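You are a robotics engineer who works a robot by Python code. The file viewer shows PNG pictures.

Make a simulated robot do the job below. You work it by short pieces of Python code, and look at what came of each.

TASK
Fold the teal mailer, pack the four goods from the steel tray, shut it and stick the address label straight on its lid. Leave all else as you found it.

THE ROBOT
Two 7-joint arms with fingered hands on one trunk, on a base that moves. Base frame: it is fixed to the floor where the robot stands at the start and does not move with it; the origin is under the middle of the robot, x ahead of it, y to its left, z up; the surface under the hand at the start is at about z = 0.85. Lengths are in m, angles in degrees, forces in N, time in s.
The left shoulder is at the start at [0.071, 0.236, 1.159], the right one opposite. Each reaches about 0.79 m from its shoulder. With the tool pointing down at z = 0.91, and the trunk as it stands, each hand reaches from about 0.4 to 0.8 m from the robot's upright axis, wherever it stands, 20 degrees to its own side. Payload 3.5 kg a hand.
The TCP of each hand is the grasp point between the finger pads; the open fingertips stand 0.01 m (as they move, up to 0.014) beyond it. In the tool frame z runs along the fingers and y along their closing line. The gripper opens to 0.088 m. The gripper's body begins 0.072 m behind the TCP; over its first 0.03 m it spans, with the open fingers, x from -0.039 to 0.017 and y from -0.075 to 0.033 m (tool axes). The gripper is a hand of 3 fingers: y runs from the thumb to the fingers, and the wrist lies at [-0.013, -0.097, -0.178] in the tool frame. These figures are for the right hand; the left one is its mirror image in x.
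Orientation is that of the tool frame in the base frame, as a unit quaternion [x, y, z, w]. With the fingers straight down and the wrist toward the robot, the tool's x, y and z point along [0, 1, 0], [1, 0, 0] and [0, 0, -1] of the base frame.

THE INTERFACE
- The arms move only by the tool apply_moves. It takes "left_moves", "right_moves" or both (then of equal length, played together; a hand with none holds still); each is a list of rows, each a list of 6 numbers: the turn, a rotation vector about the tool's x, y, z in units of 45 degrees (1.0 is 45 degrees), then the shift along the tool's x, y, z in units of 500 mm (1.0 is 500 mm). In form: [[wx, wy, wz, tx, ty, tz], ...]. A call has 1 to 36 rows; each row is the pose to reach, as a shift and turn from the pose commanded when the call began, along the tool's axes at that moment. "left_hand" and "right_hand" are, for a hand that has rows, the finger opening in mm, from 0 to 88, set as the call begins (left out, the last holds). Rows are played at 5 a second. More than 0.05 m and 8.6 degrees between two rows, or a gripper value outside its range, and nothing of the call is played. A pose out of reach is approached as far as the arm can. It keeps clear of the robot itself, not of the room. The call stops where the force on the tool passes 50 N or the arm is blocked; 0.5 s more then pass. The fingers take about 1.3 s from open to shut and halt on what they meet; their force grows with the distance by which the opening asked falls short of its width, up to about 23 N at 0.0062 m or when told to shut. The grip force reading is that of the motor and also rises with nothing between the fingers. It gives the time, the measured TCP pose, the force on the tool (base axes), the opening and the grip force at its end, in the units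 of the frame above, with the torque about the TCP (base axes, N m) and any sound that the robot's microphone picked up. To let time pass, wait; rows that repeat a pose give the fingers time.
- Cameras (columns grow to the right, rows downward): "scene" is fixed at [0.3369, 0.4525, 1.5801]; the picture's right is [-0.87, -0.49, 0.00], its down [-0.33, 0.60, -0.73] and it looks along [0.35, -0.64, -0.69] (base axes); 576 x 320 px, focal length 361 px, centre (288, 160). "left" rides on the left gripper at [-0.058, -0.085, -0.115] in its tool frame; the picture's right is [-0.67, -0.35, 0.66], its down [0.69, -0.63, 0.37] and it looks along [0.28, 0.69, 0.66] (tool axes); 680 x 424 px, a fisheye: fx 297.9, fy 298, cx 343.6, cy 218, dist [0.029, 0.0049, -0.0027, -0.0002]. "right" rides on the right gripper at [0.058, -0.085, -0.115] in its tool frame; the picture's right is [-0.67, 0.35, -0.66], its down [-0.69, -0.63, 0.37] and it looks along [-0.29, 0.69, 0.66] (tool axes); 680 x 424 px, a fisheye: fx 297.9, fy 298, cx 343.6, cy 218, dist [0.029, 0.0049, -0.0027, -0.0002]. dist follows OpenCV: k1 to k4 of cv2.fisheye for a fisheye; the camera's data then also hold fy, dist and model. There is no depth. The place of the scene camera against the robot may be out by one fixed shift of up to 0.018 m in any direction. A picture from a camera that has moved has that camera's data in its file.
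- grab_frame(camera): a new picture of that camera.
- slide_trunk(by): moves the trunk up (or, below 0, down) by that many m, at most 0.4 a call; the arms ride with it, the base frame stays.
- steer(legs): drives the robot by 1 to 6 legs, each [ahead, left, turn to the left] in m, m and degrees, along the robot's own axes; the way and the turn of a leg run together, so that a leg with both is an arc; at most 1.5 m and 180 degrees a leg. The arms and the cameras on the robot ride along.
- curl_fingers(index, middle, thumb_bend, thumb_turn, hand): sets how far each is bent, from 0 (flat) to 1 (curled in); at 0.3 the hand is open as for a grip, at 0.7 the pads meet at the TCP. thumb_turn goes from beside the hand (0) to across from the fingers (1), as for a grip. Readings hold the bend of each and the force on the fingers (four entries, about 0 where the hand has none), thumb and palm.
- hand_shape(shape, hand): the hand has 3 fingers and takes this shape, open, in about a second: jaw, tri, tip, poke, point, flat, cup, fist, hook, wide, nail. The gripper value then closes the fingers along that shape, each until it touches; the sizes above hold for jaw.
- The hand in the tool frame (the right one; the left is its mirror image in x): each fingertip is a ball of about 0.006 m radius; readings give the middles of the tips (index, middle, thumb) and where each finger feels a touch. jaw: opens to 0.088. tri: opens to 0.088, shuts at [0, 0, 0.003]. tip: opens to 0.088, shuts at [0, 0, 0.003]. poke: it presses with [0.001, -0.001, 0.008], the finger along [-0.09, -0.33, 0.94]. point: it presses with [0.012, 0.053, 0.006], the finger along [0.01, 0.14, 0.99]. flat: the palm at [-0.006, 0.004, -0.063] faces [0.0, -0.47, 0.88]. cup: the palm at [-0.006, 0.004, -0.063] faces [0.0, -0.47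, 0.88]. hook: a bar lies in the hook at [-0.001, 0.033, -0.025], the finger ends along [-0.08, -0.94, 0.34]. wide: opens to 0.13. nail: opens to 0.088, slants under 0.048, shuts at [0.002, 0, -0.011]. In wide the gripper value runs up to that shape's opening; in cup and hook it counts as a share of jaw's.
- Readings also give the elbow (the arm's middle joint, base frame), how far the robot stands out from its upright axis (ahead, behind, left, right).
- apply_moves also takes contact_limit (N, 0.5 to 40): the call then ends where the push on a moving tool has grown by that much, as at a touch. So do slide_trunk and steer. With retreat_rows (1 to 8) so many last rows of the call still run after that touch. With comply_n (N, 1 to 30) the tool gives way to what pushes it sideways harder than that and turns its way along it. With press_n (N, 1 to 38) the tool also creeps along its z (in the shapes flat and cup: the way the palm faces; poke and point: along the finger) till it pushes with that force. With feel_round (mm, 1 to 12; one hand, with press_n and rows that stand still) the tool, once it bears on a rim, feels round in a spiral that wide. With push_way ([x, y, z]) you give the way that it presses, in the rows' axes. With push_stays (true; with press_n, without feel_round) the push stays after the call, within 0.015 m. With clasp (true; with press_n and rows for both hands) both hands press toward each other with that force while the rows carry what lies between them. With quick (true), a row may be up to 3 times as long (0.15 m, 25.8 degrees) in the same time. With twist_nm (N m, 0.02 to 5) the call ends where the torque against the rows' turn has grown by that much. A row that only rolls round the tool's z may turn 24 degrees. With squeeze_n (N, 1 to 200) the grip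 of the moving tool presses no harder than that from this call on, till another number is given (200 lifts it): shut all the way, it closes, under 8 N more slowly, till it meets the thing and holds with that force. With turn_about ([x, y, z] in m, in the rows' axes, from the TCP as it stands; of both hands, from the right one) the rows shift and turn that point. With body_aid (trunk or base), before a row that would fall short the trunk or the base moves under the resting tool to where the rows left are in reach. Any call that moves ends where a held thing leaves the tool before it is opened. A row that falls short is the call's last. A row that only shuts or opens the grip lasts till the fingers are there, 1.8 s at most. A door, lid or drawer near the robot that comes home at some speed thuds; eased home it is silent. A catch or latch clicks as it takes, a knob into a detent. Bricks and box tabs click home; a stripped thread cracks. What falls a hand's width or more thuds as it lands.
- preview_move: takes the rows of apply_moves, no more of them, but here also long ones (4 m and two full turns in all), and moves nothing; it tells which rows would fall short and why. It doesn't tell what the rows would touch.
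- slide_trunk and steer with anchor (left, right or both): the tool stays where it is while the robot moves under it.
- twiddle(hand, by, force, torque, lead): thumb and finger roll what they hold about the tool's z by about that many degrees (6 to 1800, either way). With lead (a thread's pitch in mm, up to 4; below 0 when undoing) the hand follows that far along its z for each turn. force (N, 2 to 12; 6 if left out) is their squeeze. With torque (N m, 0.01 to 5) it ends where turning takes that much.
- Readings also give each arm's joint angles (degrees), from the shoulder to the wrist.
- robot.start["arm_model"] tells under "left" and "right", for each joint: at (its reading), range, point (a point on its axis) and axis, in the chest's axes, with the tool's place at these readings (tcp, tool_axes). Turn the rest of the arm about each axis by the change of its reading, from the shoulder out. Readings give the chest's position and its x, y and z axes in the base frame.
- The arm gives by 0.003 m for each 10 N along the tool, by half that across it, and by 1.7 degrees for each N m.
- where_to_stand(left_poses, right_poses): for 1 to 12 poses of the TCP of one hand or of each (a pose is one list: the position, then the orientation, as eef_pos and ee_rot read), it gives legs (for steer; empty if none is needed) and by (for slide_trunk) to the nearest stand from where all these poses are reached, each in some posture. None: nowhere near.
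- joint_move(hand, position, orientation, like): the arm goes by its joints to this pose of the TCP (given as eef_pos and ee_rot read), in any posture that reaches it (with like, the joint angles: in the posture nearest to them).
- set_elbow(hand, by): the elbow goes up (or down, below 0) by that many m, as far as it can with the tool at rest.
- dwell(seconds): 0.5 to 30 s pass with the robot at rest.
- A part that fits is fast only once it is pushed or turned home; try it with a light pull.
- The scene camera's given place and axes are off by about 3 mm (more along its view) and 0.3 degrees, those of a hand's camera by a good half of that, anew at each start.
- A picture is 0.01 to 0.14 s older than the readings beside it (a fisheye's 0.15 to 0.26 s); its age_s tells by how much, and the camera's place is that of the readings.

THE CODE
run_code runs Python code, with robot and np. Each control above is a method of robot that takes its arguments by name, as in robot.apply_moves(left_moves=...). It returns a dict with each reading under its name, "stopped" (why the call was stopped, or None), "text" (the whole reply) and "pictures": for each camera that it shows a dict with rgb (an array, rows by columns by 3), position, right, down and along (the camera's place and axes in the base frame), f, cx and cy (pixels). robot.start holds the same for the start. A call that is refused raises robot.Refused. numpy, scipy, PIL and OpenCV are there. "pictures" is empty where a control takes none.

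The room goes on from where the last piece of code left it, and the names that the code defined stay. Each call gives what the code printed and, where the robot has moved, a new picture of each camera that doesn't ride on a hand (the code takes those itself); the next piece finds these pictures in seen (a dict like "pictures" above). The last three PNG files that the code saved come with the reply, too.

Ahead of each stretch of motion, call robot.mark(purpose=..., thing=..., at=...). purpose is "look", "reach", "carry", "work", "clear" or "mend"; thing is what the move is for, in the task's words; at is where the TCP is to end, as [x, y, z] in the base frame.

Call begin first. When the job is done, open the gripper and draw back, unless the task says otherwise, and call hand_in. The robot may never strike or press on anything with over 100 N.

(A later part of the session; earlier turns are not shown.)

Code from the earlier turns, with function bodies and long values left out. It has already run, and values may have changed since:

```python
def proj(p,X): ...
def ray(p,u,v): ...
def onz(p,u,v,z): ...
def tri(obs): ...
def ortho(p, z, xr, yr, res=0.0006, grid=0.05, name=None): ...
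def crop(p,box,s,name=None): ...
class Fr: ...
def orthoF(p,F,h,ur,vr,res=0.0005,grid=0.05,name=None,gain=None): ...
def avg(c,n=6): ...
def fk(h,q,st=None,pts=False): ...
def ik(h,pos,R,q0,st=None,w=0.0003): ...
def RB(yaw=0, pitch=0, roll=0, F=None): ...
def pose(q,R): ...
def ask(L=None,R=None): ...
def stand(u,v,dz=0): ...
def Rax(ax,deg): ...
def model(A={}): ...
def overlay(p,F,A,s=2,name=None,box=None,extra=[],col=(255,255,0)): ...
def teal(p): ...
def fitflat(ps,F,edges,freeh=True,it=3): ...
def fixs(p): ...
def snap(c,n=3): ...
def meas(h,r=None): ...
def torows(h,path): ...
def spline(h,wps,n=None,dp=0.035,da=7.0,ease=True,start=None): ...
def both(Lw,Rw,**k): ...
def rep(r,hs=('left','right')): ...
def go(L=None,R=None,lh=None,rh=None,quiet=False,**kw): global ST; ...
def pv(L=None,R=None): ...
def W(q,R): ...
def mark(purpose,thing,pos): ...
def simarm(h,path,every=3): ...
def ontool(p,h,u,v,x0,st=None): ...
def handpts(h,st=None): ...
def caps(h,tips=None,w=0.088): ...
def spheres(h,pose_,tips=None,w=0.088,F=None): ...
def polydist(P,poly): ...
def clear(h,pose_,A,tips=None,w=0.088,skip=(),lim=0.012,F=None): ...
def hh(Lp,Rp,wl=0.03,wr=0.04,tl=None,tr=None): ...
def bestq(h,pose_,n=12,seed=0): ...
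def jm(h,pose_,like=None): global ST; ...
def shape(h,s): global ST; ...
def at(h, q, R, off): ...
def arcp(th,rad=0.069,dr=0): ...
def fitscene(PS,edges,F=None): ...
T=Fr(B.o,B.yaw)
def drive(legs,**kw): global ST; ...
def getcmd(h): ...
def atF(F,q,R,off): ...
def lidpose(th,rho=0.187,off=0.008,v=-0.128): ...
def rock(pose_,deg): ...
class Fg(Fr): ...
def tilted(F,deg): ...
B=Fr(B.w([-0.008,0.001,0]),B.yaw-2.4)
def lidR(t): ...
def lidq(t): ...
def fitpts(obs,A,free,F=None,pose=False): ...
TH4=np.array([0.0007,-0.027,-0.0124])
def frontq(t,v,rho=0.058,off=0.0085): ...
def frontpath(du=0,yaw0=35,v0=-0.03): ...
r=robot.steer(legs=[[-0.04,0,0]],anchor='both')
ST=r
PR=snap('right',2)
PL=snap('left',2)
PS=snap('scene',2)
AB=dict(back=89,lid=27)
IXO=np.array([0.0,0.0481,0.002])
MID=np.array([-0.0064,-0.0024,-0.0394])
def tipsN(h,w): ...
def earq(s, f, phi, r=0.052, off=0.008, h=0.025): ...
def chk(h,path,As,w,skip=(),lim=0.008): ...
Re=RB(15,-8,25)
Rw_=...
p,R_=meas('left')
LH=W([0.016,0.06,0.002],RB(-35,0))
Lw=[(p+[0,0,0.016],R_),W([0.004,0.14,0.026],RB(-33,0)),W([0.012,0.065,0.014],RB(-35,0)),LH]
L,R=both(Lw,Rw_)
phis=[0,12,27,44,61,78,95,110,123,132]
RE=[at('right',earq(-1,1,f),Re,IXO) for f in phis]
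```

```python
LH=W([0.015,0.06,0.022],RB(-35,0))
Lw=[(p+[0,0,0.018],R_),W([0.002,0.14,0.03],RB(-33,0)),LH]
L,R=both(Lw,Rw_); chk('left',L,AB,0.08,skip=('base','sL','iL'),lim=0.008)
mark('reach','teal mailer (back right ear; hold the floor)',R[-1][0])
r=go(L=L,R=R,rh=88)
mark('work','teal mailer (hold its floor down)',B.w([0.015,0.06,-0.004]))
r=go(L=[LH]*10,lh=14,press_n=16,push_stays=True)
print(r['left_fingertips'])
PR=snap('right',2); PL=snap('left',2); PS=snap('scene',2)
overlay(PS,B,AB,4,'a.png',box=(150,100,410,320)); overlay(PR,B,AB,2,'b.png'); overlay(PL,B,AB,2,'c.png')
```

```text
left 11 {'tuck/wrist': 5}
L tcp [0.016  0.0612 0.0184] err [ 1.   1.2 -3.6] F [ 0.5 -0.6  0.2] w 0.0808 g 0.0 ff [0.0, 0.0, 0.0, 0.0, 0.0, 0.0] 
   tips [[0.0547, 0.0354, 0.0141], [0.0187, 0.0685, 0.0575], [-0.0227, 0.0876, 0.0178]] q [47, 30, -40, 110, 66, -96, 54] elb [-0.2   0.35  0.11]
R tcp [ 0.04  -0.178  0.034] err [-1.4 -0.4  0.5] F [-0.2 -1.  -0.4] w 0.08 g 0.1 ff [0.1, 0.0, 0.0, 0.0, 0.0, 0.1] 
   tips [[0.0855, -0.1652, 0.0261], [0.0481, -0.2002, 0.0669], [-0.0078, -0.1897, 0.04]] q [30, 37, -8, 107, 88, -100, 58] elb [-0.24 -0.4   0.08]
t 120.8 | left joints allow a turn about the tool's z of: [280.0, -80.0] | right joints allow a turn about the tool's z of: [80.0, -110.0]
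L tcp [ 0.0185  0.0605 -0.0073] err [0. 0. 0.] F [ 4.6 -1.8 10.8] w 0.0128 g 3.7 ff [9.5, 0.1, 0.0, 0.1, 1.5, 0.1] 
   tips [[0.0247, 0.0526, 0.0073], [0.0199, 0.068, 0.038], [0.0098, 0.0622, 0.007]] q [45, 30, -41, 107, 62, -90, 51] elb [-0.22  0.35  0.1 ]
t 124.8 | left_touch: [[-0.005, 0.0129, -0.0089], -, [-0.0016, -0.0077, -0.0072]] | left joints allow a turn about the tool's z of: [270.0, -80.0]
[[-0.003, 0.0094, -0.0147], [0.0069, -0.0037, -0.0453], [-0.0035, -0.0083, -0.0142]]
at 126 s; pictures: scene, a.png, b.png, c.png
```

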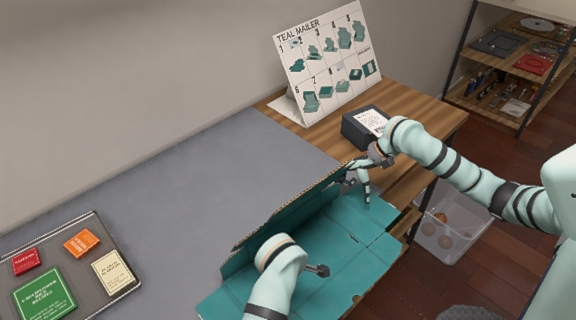

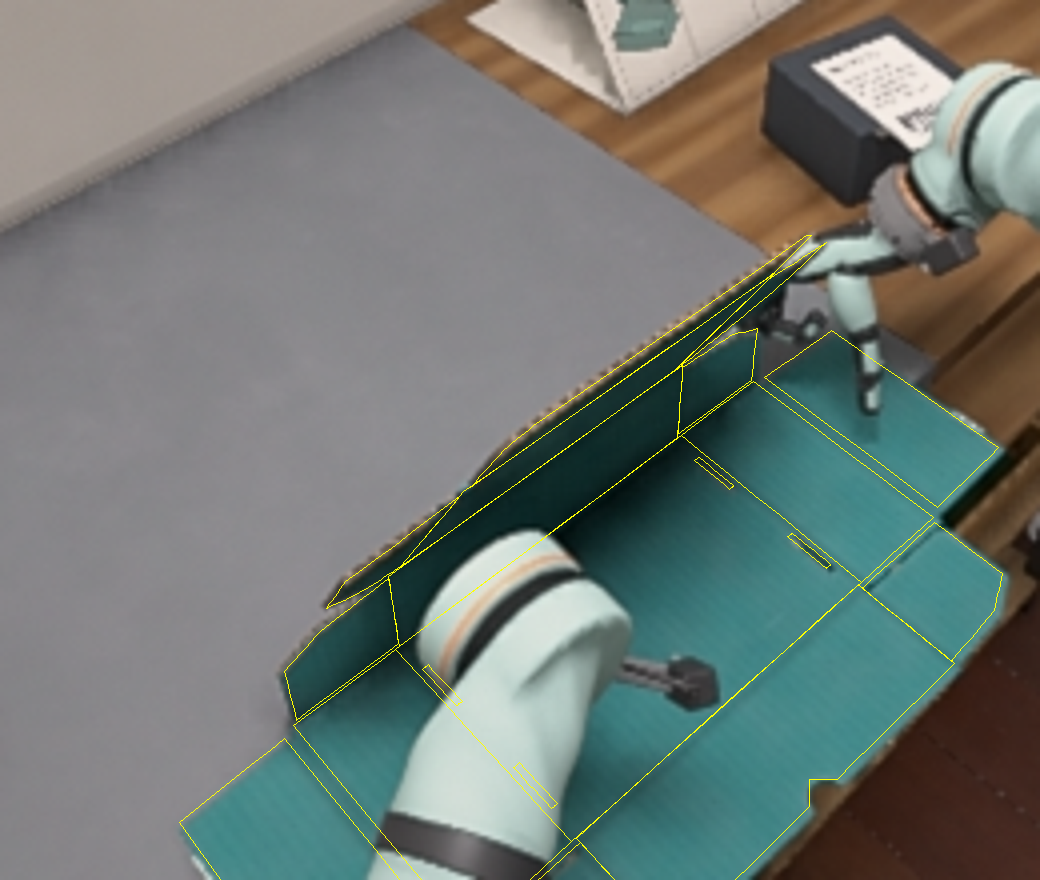

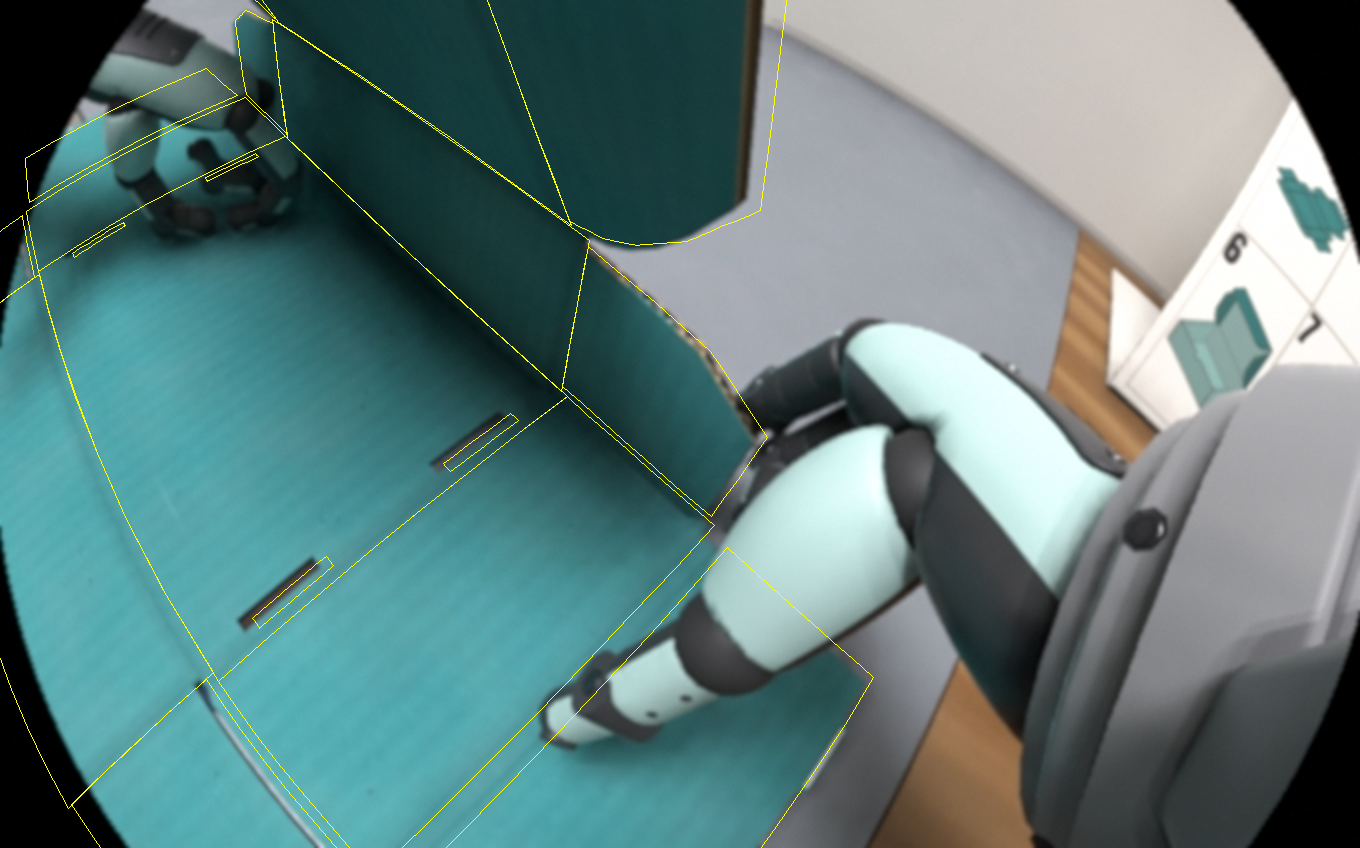

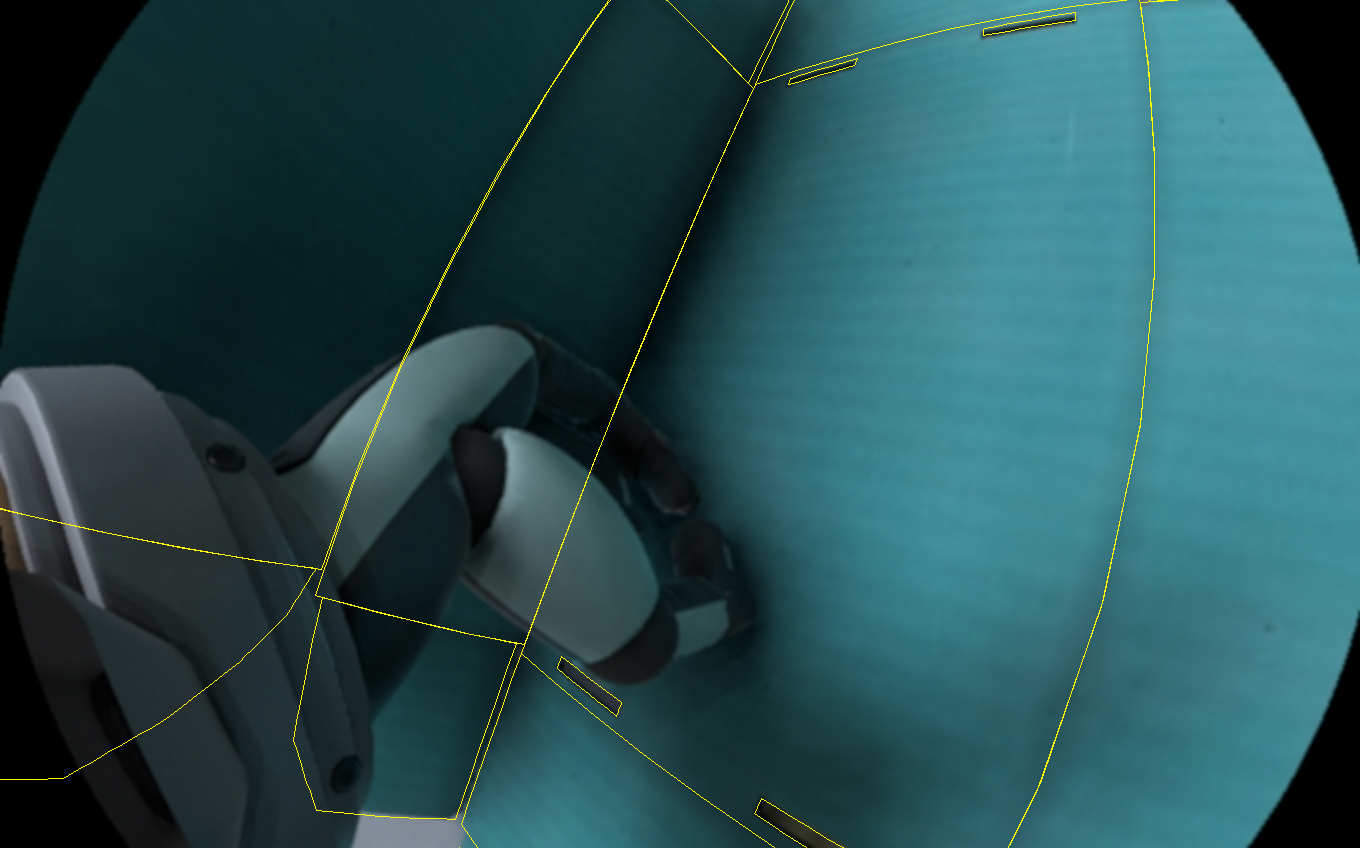

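```python
def hold(sec,h='right'):
    global ST
    r=robot.dwell(seconds=sec); ST=r; print('held',r['time'],r[h+'_finger forces'],(np.array(r[h+'_mean force'])@B.R).round(2),'| other',(np.array(r[('left' if h=='right' else 'right')+'_mean force'])@B.R).round(1)); return r
def views(A,F=None,n=1,cams='slr',sbox=(150,100,410,320)):
    global PS,PL,PR
    F=F or B
    if 's' in cams: PS=snap('scene',n); overlay(PS,F,A,4,'a.png',box=sbox)
    if 'r' in cams: PR=snap('right',n); overlay(PR,F,A,2,'b.png')
    if 'l' in cams: PL=snap('left',n); overlay(PL,F,A,2,'c.png')
RE=[at('right',earq(-1,1,f,r=0.051,off=0.007),Re,IXO) for f in phis]
mark('work','teal mailer (back right ear)',RE[-1][0])
r=go(R=RE)
views(dict(AB,beR=132))
hold(2.5)
```

```text
R tcp [-0.012  -0.0983  0.0339] err [ 1.1 -1.6  0.4] F [-0.2 -0.9  0.5] w 0.0791 g 0.1 ff [0.8, 0.0, 0.0, 0.0, 0.1, 0.1] 
   tips [[0.0323, -0.0849, 0.0251], [-0.0039, -0.1205, 0.0668], [-0.0598, -0.1101, 0.0399]] q [29, 32, -18, 119, 79, -104, 75] elb [-0.25 -0.37  0.07]
t 128.3 | left_touch: [[-0.0047, 0.0133, -0.0066], -, [-0.001, -0.0093, -0.0064]] | right_touch: [[0.0031, 0.0537, 0.0057], -, -] | right joints allow a turn about the tool's z of: [60.0, -130.0]
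held 132.9 [0.5, 0.1, 0.0, 0.1, 0.0, 0.1] [-0.28 -0.46  0.17] | other [ 2.7 -0.8 15.6]
at 133 s; pictures: scene, a.png, b.png, c.png
```

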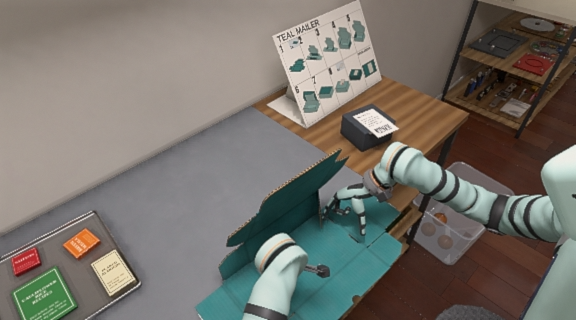

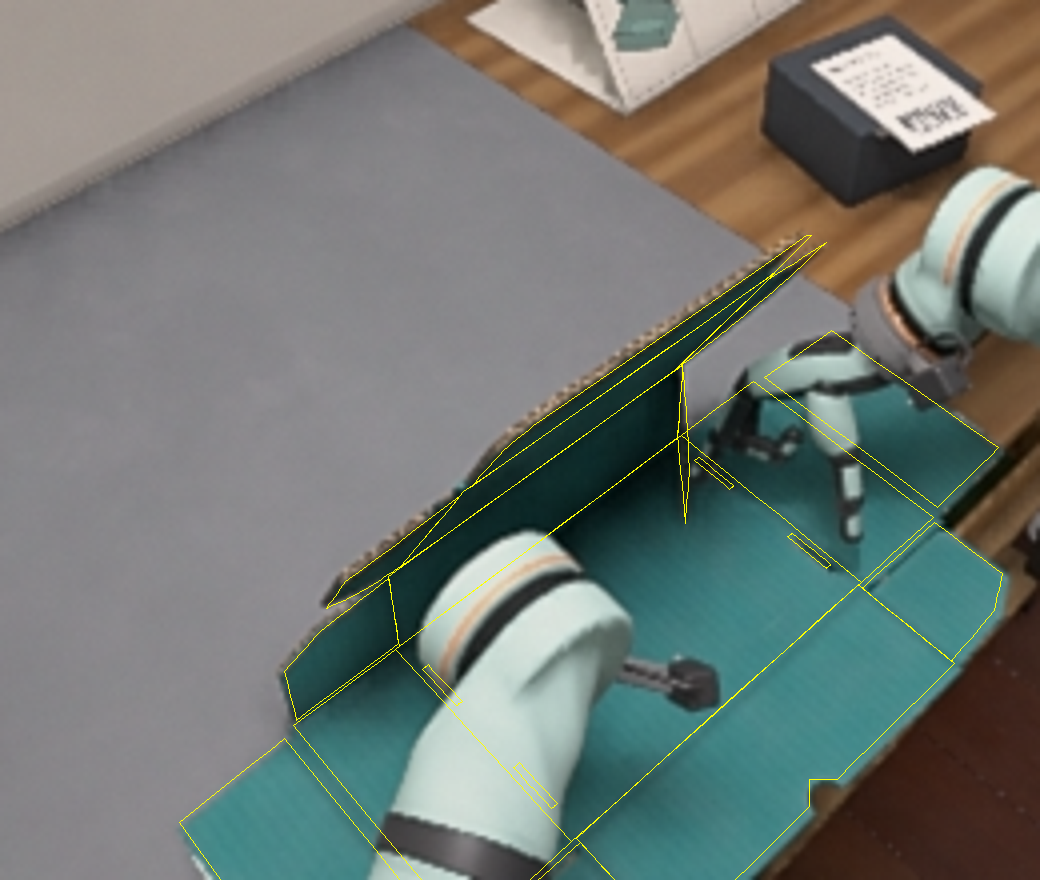

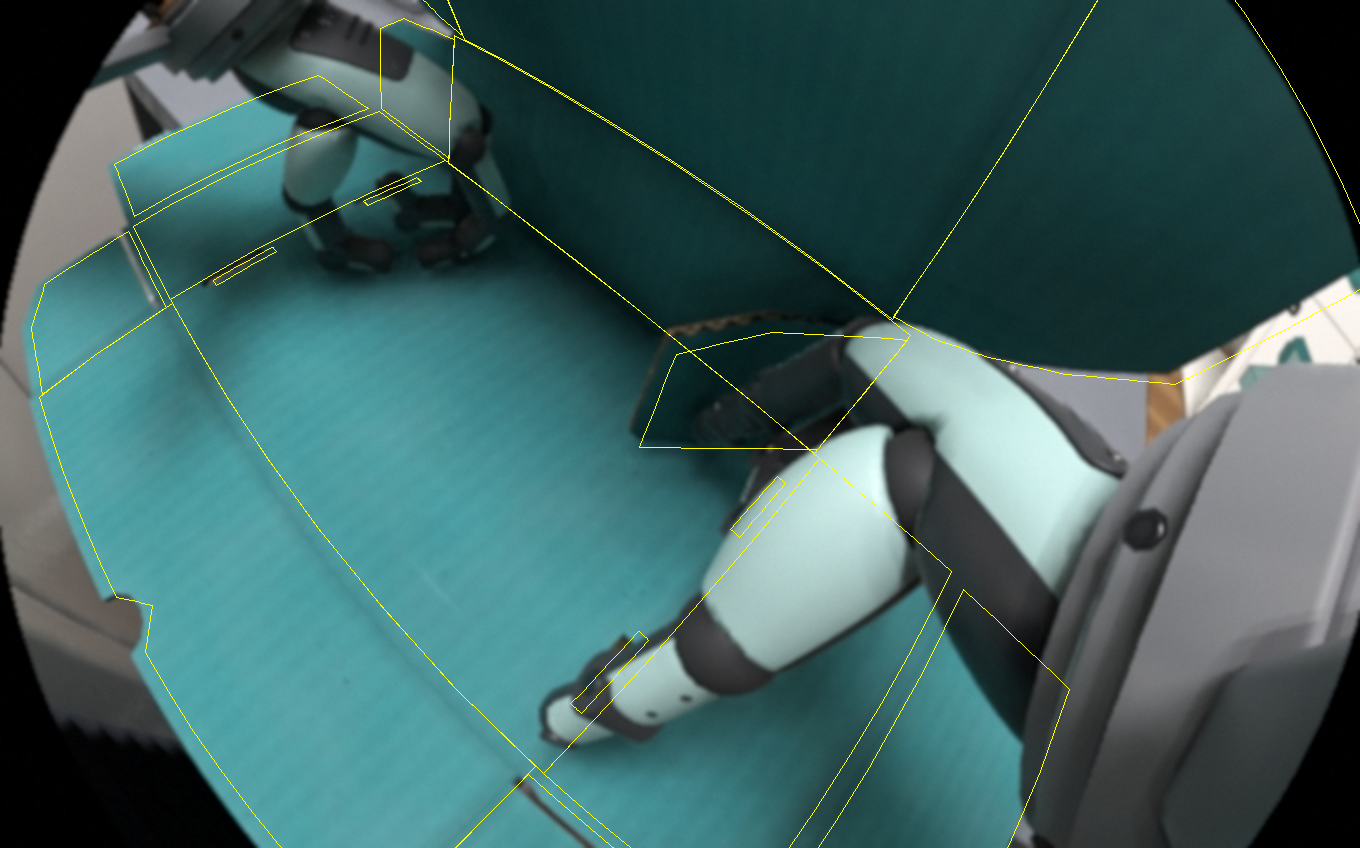

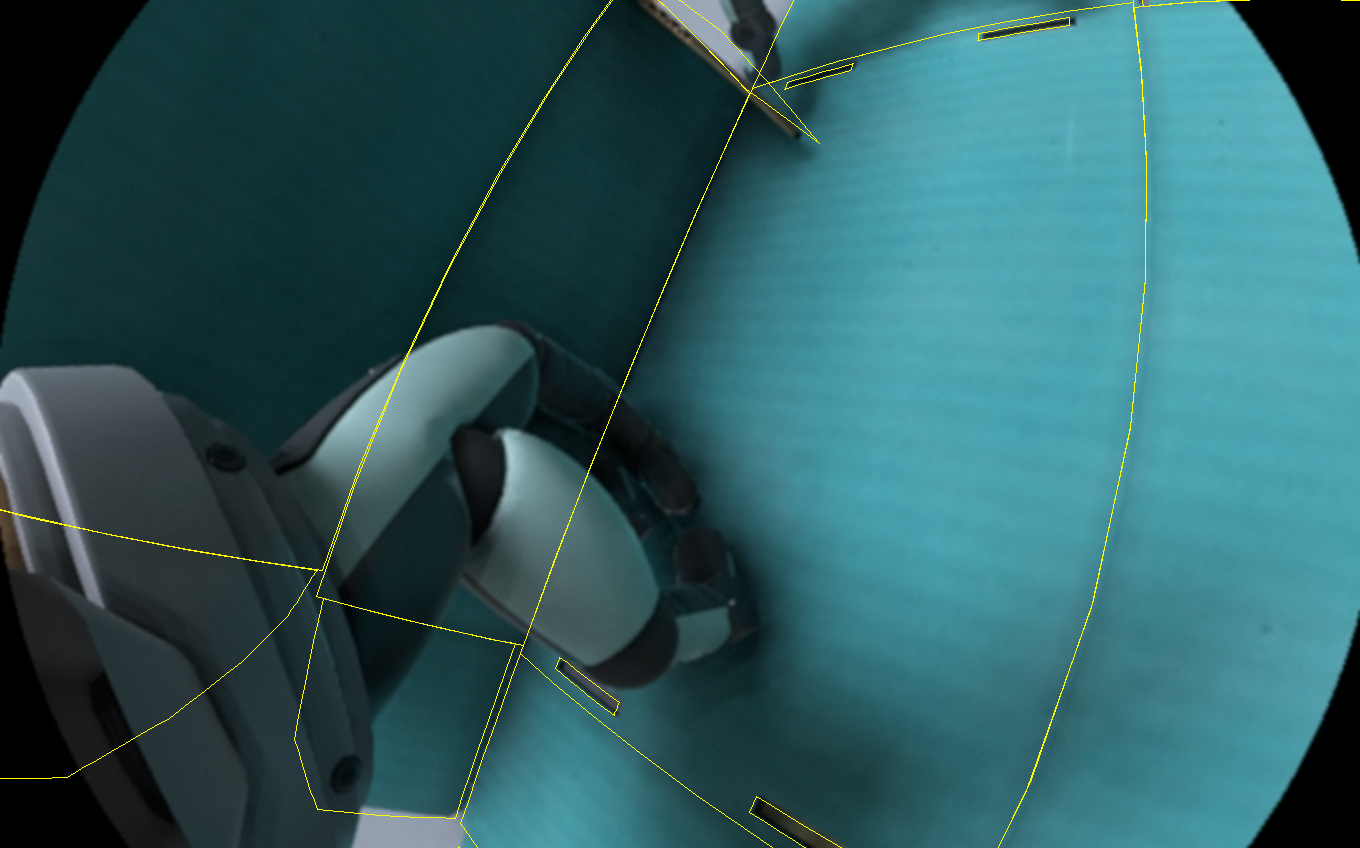

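```python
B=Fr(B.w([-0.002,0.001,0]),B.yaw)
RF=RB(32,21)
Rw_=[at('right',earq(-1,1,105,r=0.052),Re,IXO),W([-0.065,-0.13,0.04],RB(22,0,15)),at('right',[-0.15,-0.07,0.03],RB(30,16),TH4),at('right',[-0.159,-0.055,0.008],RF,TH4),at('right',[-0.158,-0.052,-0.0105],RF,TH4)]
R=spline('right',Rw_,dp=0.025); print(len(R)); r=pv(R=R); assert 'every row' in r['text']
chk('right',R[3:],dict(AB,beR=88),0.04); print(min(hh(meas('left'),x,0.014,0.04) for x in R))
mark('reach','teal mailer (front wall)',R[-1][0])
r=go(R=R,rh=40)
views(dict(AB,beR=88))
```

```text
12
preview: right hand would fall short: row 7, 8, 9, 10, 11 (row 7: joint 4 at its end (1 is at the shoulder); short by 0.005 m and 1.0 degrees; another posture of the arm reaches the last pose; with body_aid the robot looks for a place from which the rows are in reach)
right fingertips at the last pose, as now bent (base frame): [[0.415, 0.061, 0.849], [0.364, 0.04, 0.876], [0.334, 0.041, 0.821]]
Traceback (most recent call last):
  File "code55", line 5, in <module>
    R=spline('right',Rw_,dp=0.025); print(len(R)); r=pv(R=R); assert 'every row' in r['text']
                                                                     ^^^^^^^^^^^^^^^^^^^^^^^^
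AssertionError
at 135 s; pictures: scene
```

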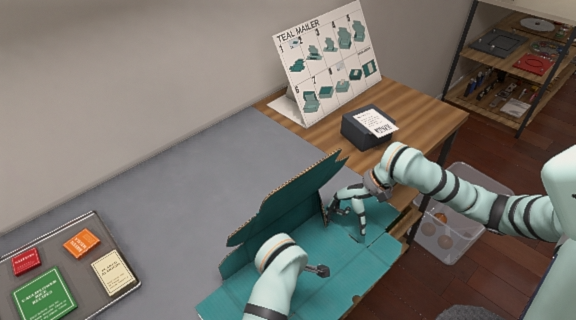

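```python
RF=RB(36,20)
Rw_=[at('right',earq(-1,1,105,r=0.052),Re,IXO),W([-0.05,-0.10,0.03],RB(25,0,8)),at('right',[-0.125,-0.05,0.02],RB(35,10),TH4),at('right',[-0.156,-0.04,0.008],RB(36,14),TH4),at('right',[-0.156,-0.04,-0.0105],RF,TH4)]
R=spline('right',Rw_,dp=0.025); print(len(R)); r=pv(R=R); assert 'every row' in r['text']
mark('reach','teal mailer (front wall)',R[-1][0])
r=go(R=R,rh=40)
views(dict(AB,beR=88))
```

```text
13
preview: every row is in reach
right fingertips at the last pose, as now bent (base frame): [[0.421, 0.075, 0.849], [0.371, 0.051, 0.876], [0.34, 0.05, 0.821]]
R tcp [-0.1319 -0.024  -0.0114] err [-0.2 -0.8  1.5] F [-0.7  0.1  0.4] w 0.0407 g 0.0 ff [1.1, 0.0, 0.0, 0.0, 0.0, 0.0] 
   tips [[-0.116, -0.0105, 0.0073], [-0.1404, -0.0395, 0.025], [-0.1549, -0.0413, -0.0096]] q [12, 32, -50, 140, 15, -78, 57] elb [-0.35 -0.37  0.03]
t 140.5 | left_touch: [[-0.005, 0.0142, -0.0066], -, [-0.0009, -0.0096, -0.0063]] | right_touch: [[0.0039, 0.0248, -0.0037], -, -] | right joints allow a turn about the tool's z of: [50.0, -360.0]
at 141 s; pictures: scene, a.png, b.png, c.png
```

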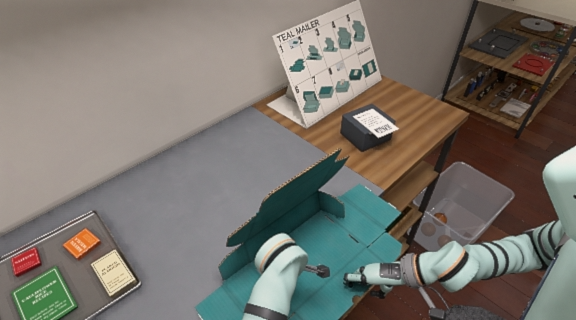

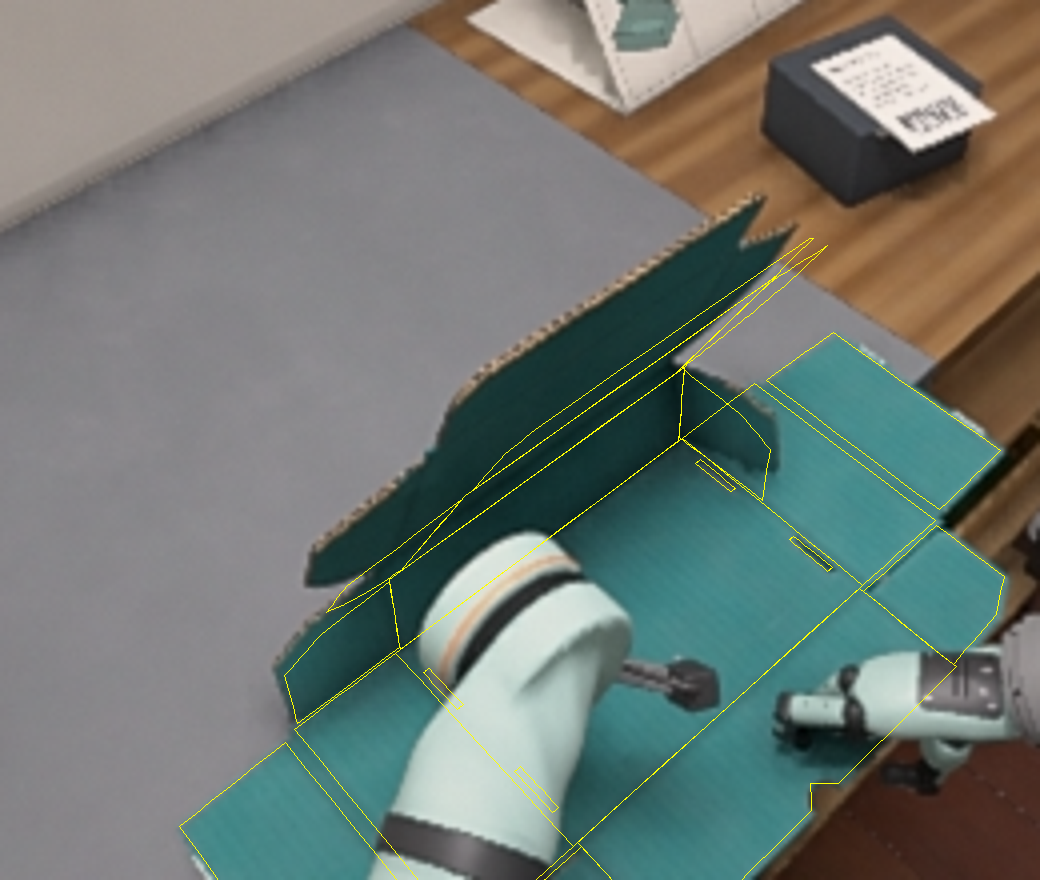

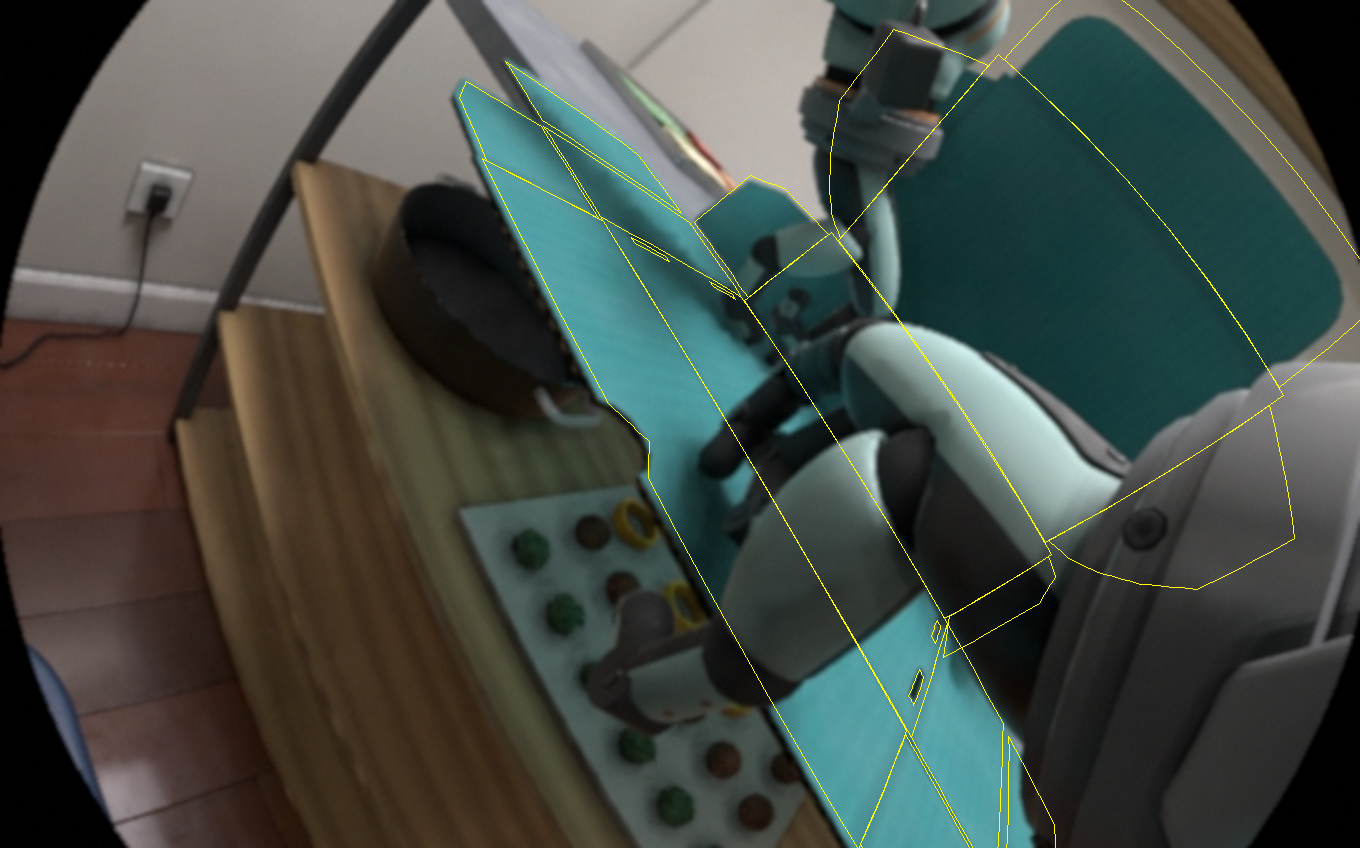

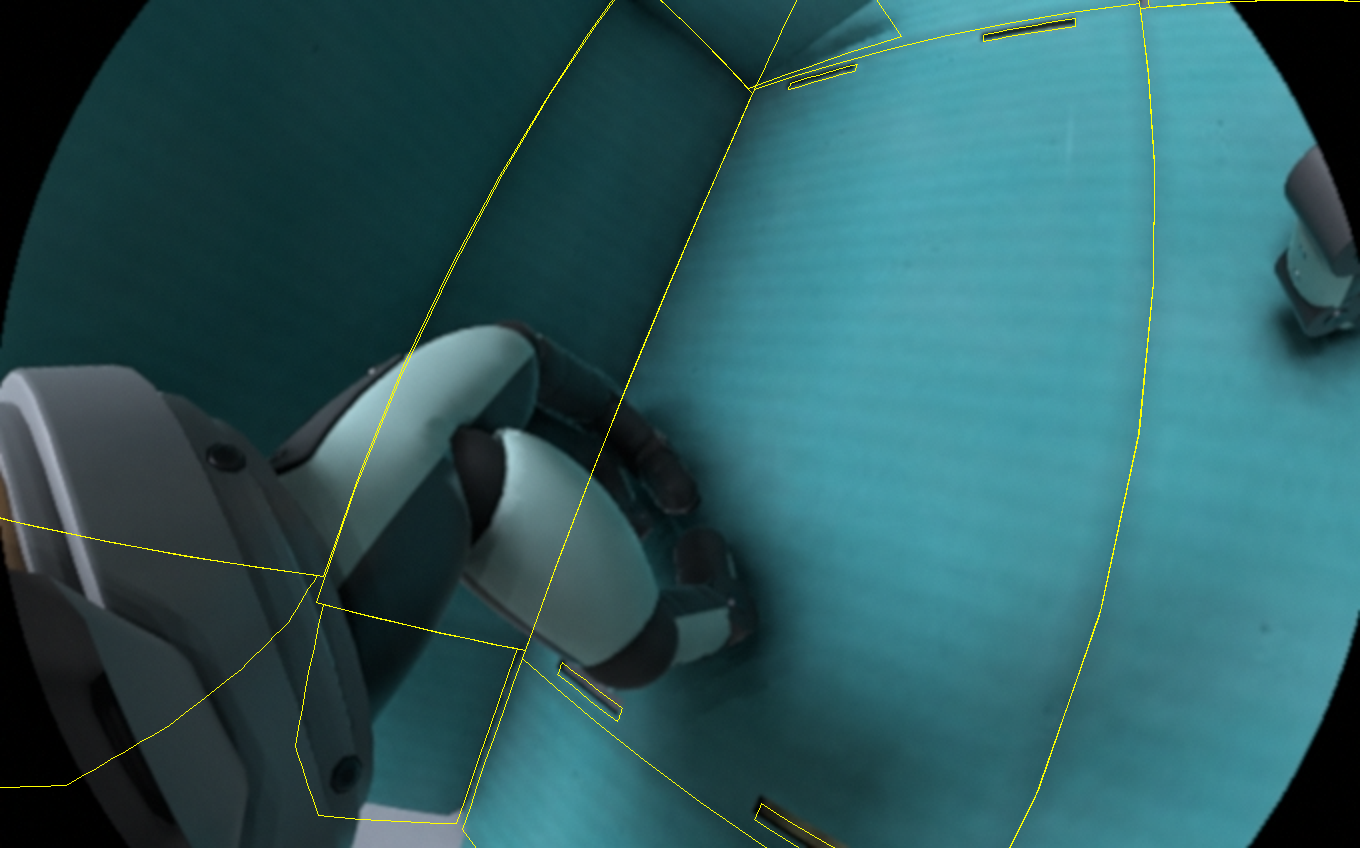

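```python
AB=dict(back=83,lid=25,beR=73)
ths=[0,5,13,24,37,51,65,79,93,106,118,128,135,138]
RFp=[at('right',[-0.147,-0.036,-0.0105],RF,TH4),at('right',[-0.138,-0.032,-0.0102],RF,TH4)]
for t in ths:
    RFp.append(at('right',frontq(t,np.interp(t,[10,100],[-0.03,-0.078]),0.058,np.interp(t,[0,60],[0.0085,0.0075])),RB(np.interp(t,[0,60,135],[36,36,30]),np.interp(t,[0,10,60,135],[20,19,3,0])),TH4))
r=pv(R=RFp)
chk('right',RFp[2:],[dict(AB,front=t) for t in ths],0.04,lim=0.005)
print([hh(meas('left'),x,tl=ST['left_fingertips'],tr=ST['right_fingertips']) for x in RFp])
print(clear('left',meas('left'),dict(AB,front=135),tips=ST['left_fingertips'],skip=('base',),lim=0.02))
```

```text
preview: every row is in reach
right fingertips at the last pose, as now bent (base frame): [[0.51, -0.008, 0.894], [0.483, -0.022, 0.923], [0.459, -0.019, 0.894]]
right 0 {'front/f0tip': 1, 'front/thb': -8, 'front/thtip': -5}
right 1 {'front/f0tip': 4, 'front/thb': -7, 'front/thtip': -5}
right 2 {'front/thb': -6, 'front/thtip': -3}
right 3 {'front/thb': -5, 'front/thtip': -2}
right 4 {'front/thb': -3, 'front/thtip': 0}
right 5 {'front/thb': 0, 'front/thtip': 1}
right 6 {'front/thb': 2, 'front/thtip': 1}
right 7 {'front/thtip': 1}
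right 8 {'front/thtip': 0}
right 9 {'front/thtip': 0}
right 10 {'front/thtip': 0}
right 11 {'front/thtip': 0}
right 12 {'front/thtip': 0}
right 13 {'front/thtip': 0}
[(62, 'cam', 'f0a'), (58, 'cam', 'f0a'), (55, 'cam', 'f0a'), (52, 'cam', 'f0a'), (47, 'cam', 'f0a'), (44, 'cam', 'f0a'), (44, 'cam', 'f0a'), (47, 'cam', 'f0a'), (54, 'cam', 'f0a'), (65, 'cam', 'f0a'), (72, 'palm', 'f0a'), (68, 'f0a', 'f0a'), (63, 'f0a', 'f0a'), (59, 'f0a', 'f0a'), (57, 'f0a', 'f0a'), (57, 'f0a', 'f0a')]
{'front/tha': 7, 'front/thb': 11, 'back/f1a': 17, 'back/f1b': 18}
at 141 s; pictures: scene
```

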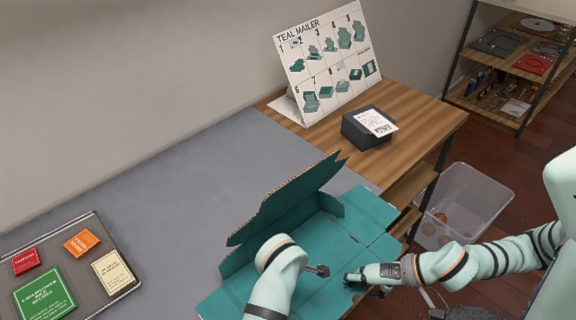

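```python
_caps0=caps
def caps(h,tips=None,w=0.088):
    C=_caps0(h,tips,w)
    if tips is not None and np.array(tips)[2][2]<-0.007:
        t=np.array(tips,float); C=[c for c in C if not c[0].startswith(('th','f0'))]
        ip=t[2]+[0,-0.019,-0.007]; cmc=np.array([0,-0.018,-0.078]); mcp=(ip+cmc)/2+[0,-0.004,0.003]
        C+=[('tha',cmc,cmc+(mcp-cmc)*0.8,0.014),('thb',mcp,ip,0.0088),('thtip',ip,t[2],0.0065)]
        sx=1 if h=='right' else -1
        dip=t[0]+[0.002*sx,0.016,-0.0065]; pip=dip+[0.002*sx,0.009,-0.02]; m=np.array([0.010*sx,0.024,-0.070])
        C+=[('f0a',m,pip,0.009),('f0b',pip,dip,0.008),('f0tip',dip,t[0],0.0063)]
    return C
RFp=[at('right',[-0.148,-0.036,-0.0105],RF,TH4),at('right',[-0.141,-0.032,-0.0102],RF,TH4)]
for t in ths:
    RFp.append(at('right',frontq(t,np.interp(t,[10,100],[-0.03,-0.078]),np.interp(t,[0,50],[0.0618,0.059]),np.interp(t,[0,60],[0.0085,0.0075])),RB(np.interp(t,[0,60,135],[36,36,30]),np.interp(t,[0,15,70,135],[20,19,3,0])),TH4))
chk('right',RFp[2:],[dict(AB,front=t) for t in ths],0.04,lim=0.003)
r=pv(R=RFp); assert 'every row' in r['text']
mark('work','teal mailer (front wall)',RFp[-1][0])
r=go(R=RFp); rep(r,['left'])
views(dict(AB,front=135))
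```

```text
right 0 {'front/thb': 0, 'front/f0tip': 1}
right 1 {'front/thb': 0}
right 2 {'front/thb': 1, 'front/thtip': 3}
right 3 {'front/thb': 2, 'front/thtip': 2}
right 4 {'front/thb': 3, 'front/thtip': 2}
right 5 {'front/thtip': 1}
right 6 {'front/thtip': 1}
right 7 {'front/thtip': 0}
right 8 {'front/thtip': 0}
right 9 {'front/thtip': 0}
right 10 {'front/thtip': 0}
right 11 {'front/thtip': 0}
right 12 {'front/thtip': -1}
right 13 {'front/thtip': -1}
preview: every row is in reach
right fingertips at the last pose, as now bent (base frame): [[0.51, -0.008, 0.895], [0.483, -0.023, 0.924], [0.459, -0.019, 0.895]]
R tcp [-0.0108 -0.0659  0.0325] err [ 0.6 -0.8  0.8] F [-4.6 -2.6  1.5] w 0.0416 g 0.0 ff [0.0, 0.1, 0.0, 0.1, 4.8, 0.1] 
   tips [[0.0119, -0.0531, 0.0434], [-0.0095, -0.0741, 0.0721], [-0.0362, -0.0757, 0.0445]] q [35, 27, -29, 123, 64, -112, 62] elb [-0.22 -0.33  0.07]
t 144.2 | left_touch: [[-0.0048, 0.0153, -0.0074], -, [-0.0013, -0.0097, -0.0062]] | right_touch: [-, -, [0.0035, -0.0229, -0.0137]] | right joints allow a turn about the tool's z of: [70.0, -290.0]
L tcp [ 0.018   0.0591 -0.0054] err [-2.5 -0.4  1.9] F [ 4.9  0.6 16.8] w 0.0147 g 1.9 ff [14.2, 0.0, 0.1, 0.0, 2.4, 0.1] 
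   tips [[0.0259, 0.0503, 0.007], [0.0203, 0.0663, 0.0367], [0.0081, 0.0635, 0.0079]] q [45, 30, -41, 107, 61, -90, 51] elb [-0.22  0.35  0.1 ]
t 144.2 | left_touch: [[-0.0048, 0.0153, -0.0074], -, [-0.0013, -0.0097, -0.0062]] | right_touch: [-, -, [0.0035, -0.0229, -0.0137]] | right joints allow a turn about the tool's z of: [70.0, -290.0]
at 144 s; pictures: scene, a.png, b.png, c.png
```

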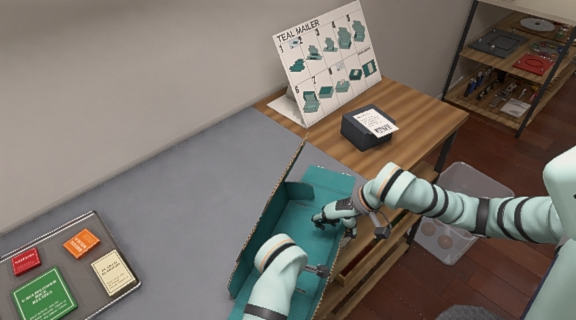

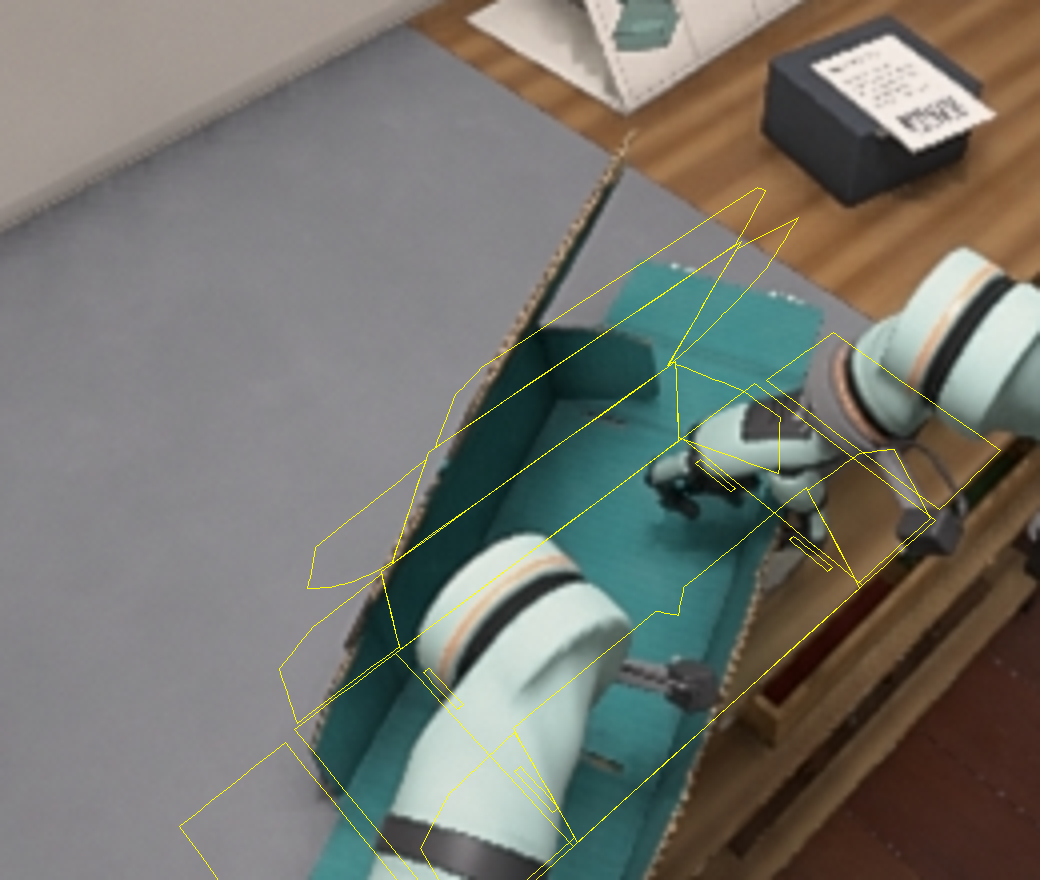

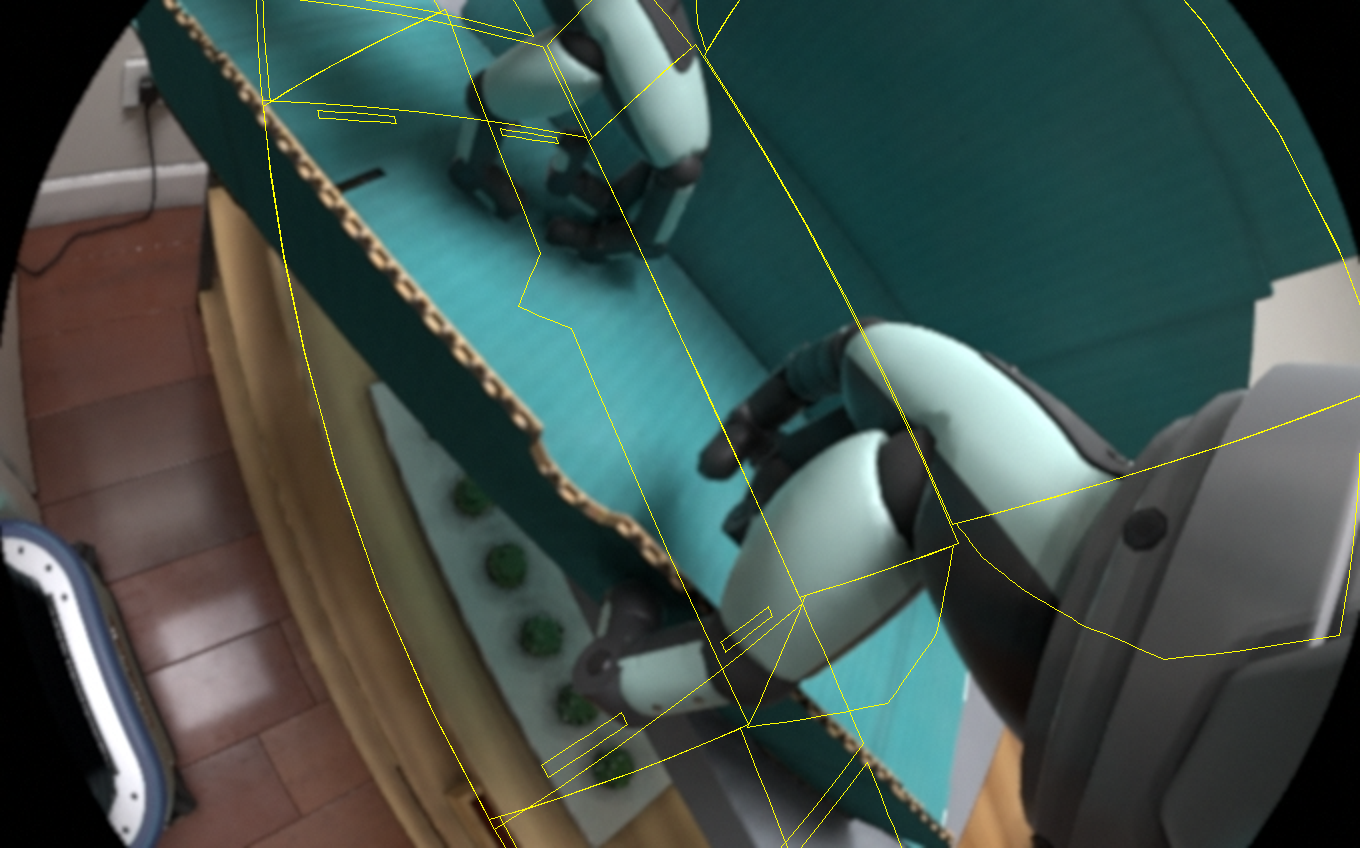

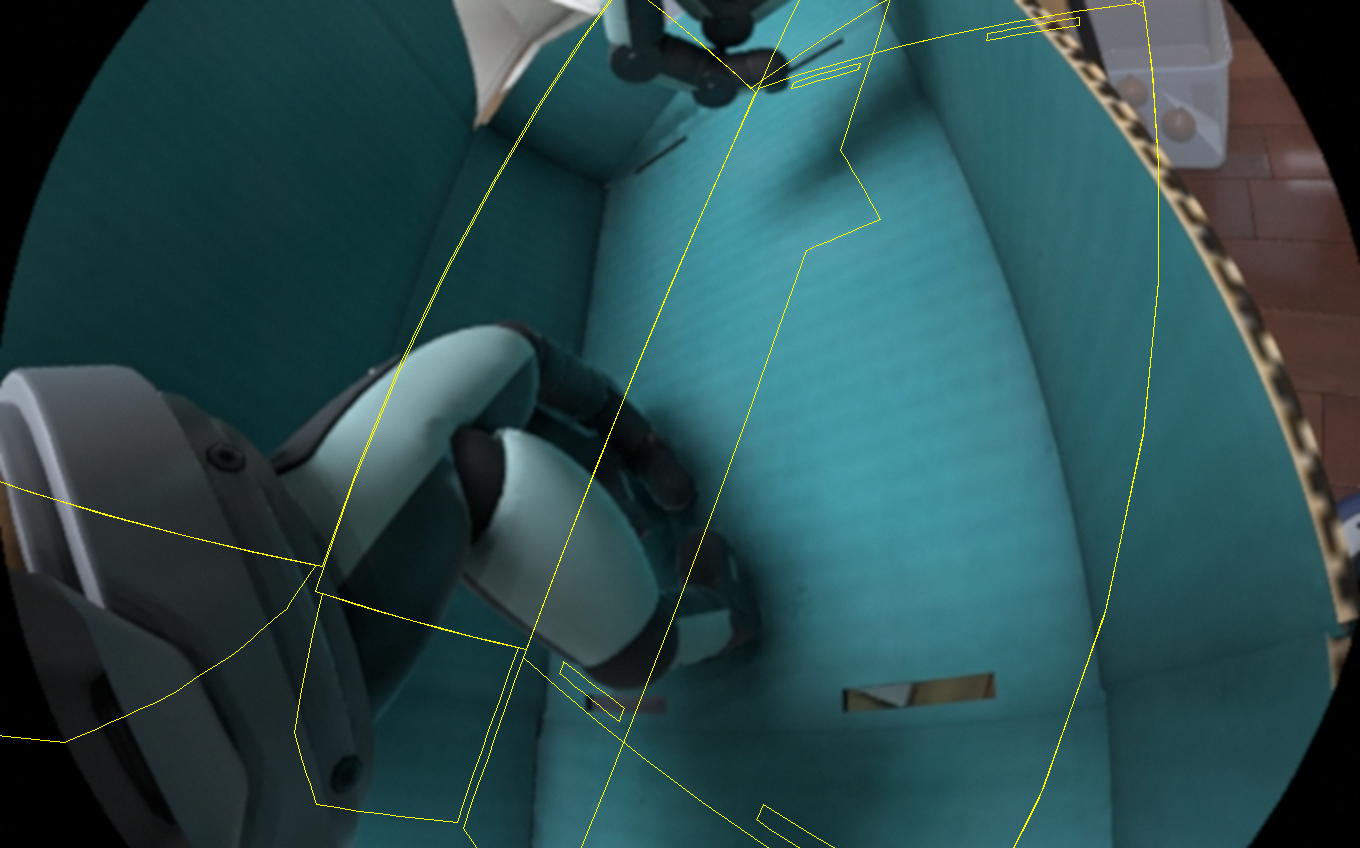

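```python
def rotabout(F,q,deg):
    c=F.w(q); Rz=Rax('z',deg); return Fr(c+Rz@(F.o-c),F.yaw+deg)
Bg=rotabout(B,[0.025,0.05,0],26)
obs=[(PL,'slotL0',0,993/2,675/2),(PL,'slotL0',1,996/2,697/2),(PL,'slotL0',2,847/2,712/2),(PL,'slotL0',3,845/2,692/2),(PL,'base',1,608/2,186/2),(PL,'base',3,1103/2,690/2),(PS,'iR',2,150+643/4,100+262/4),(PS,'iR',1,150+824/4,100+311/4),(PS,'base',1,150+553/4,100+400/4),(PR,'front',4,538/2,432/2),(PL,'front',5,1342/2,625/2)]
A,Bn=fitpts(obs,dict(AB,front=90),['front'],F=Bg,pose=True)
print(B.l(Bn.o),Bn.yaw-B.yaw, T.l(Bn.o), Bn.yaw-T.yaw)
overlay(PS,Bn,A,4,'a.png',box=(150,100,410,320)); overlay(PR,Bn,A,2,'b.png'); overlay(PL,Bn,A,2,'c.png')
for h in ['left','right']:
    p,R_=meas(h); print(h,Bn.l(p+np.array(ST[h+'_fingertips'])@R_.T).round(4), T.l(p+np.array(ST[h+'_fingertips'])@R_.T).round(4))
```

```text
{'front': np.float64(72.3), 'du': np.float64(10.3), 'dv': np.float64(-7.5), 'dyaw': np.float64(-0.4)} res mm [0. 1. 0. 1. 1. 0. 0. 0. 1. 0. 1. 3. 3. 3. 1. 1. 3. 3. 3. 0. 1. 0.]
[ 0.03700588 -0.00813096  0.        ] 25.636894046930543 [-0.14729196 -0.00947275  0.        ] 23.207191391809907
left [[0.0153 0.0574 0.007 ]
 [0.0171 0.0743 0.0367]
 [0.0049 0.0771 0.0079]] [[-0.1559  0.0493  0.007 ]
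 [-0.1609  0.0656  0.0367]
 [-0.1731  0.0633  0.0079]]
right [[-0.042  -0.0297  0.0434]
 [-0.0705 -0.0394  0.0721]
 [-0.0953 -0.0293  0.0445]] [[-0.1742 -0.0533  0.0434]
 [-0.1965 -0.0734  0.0721]
 [-0.2233 -0.0739  0.0445]]
at 144 s; pictures: a.png, b.png, c.png
```

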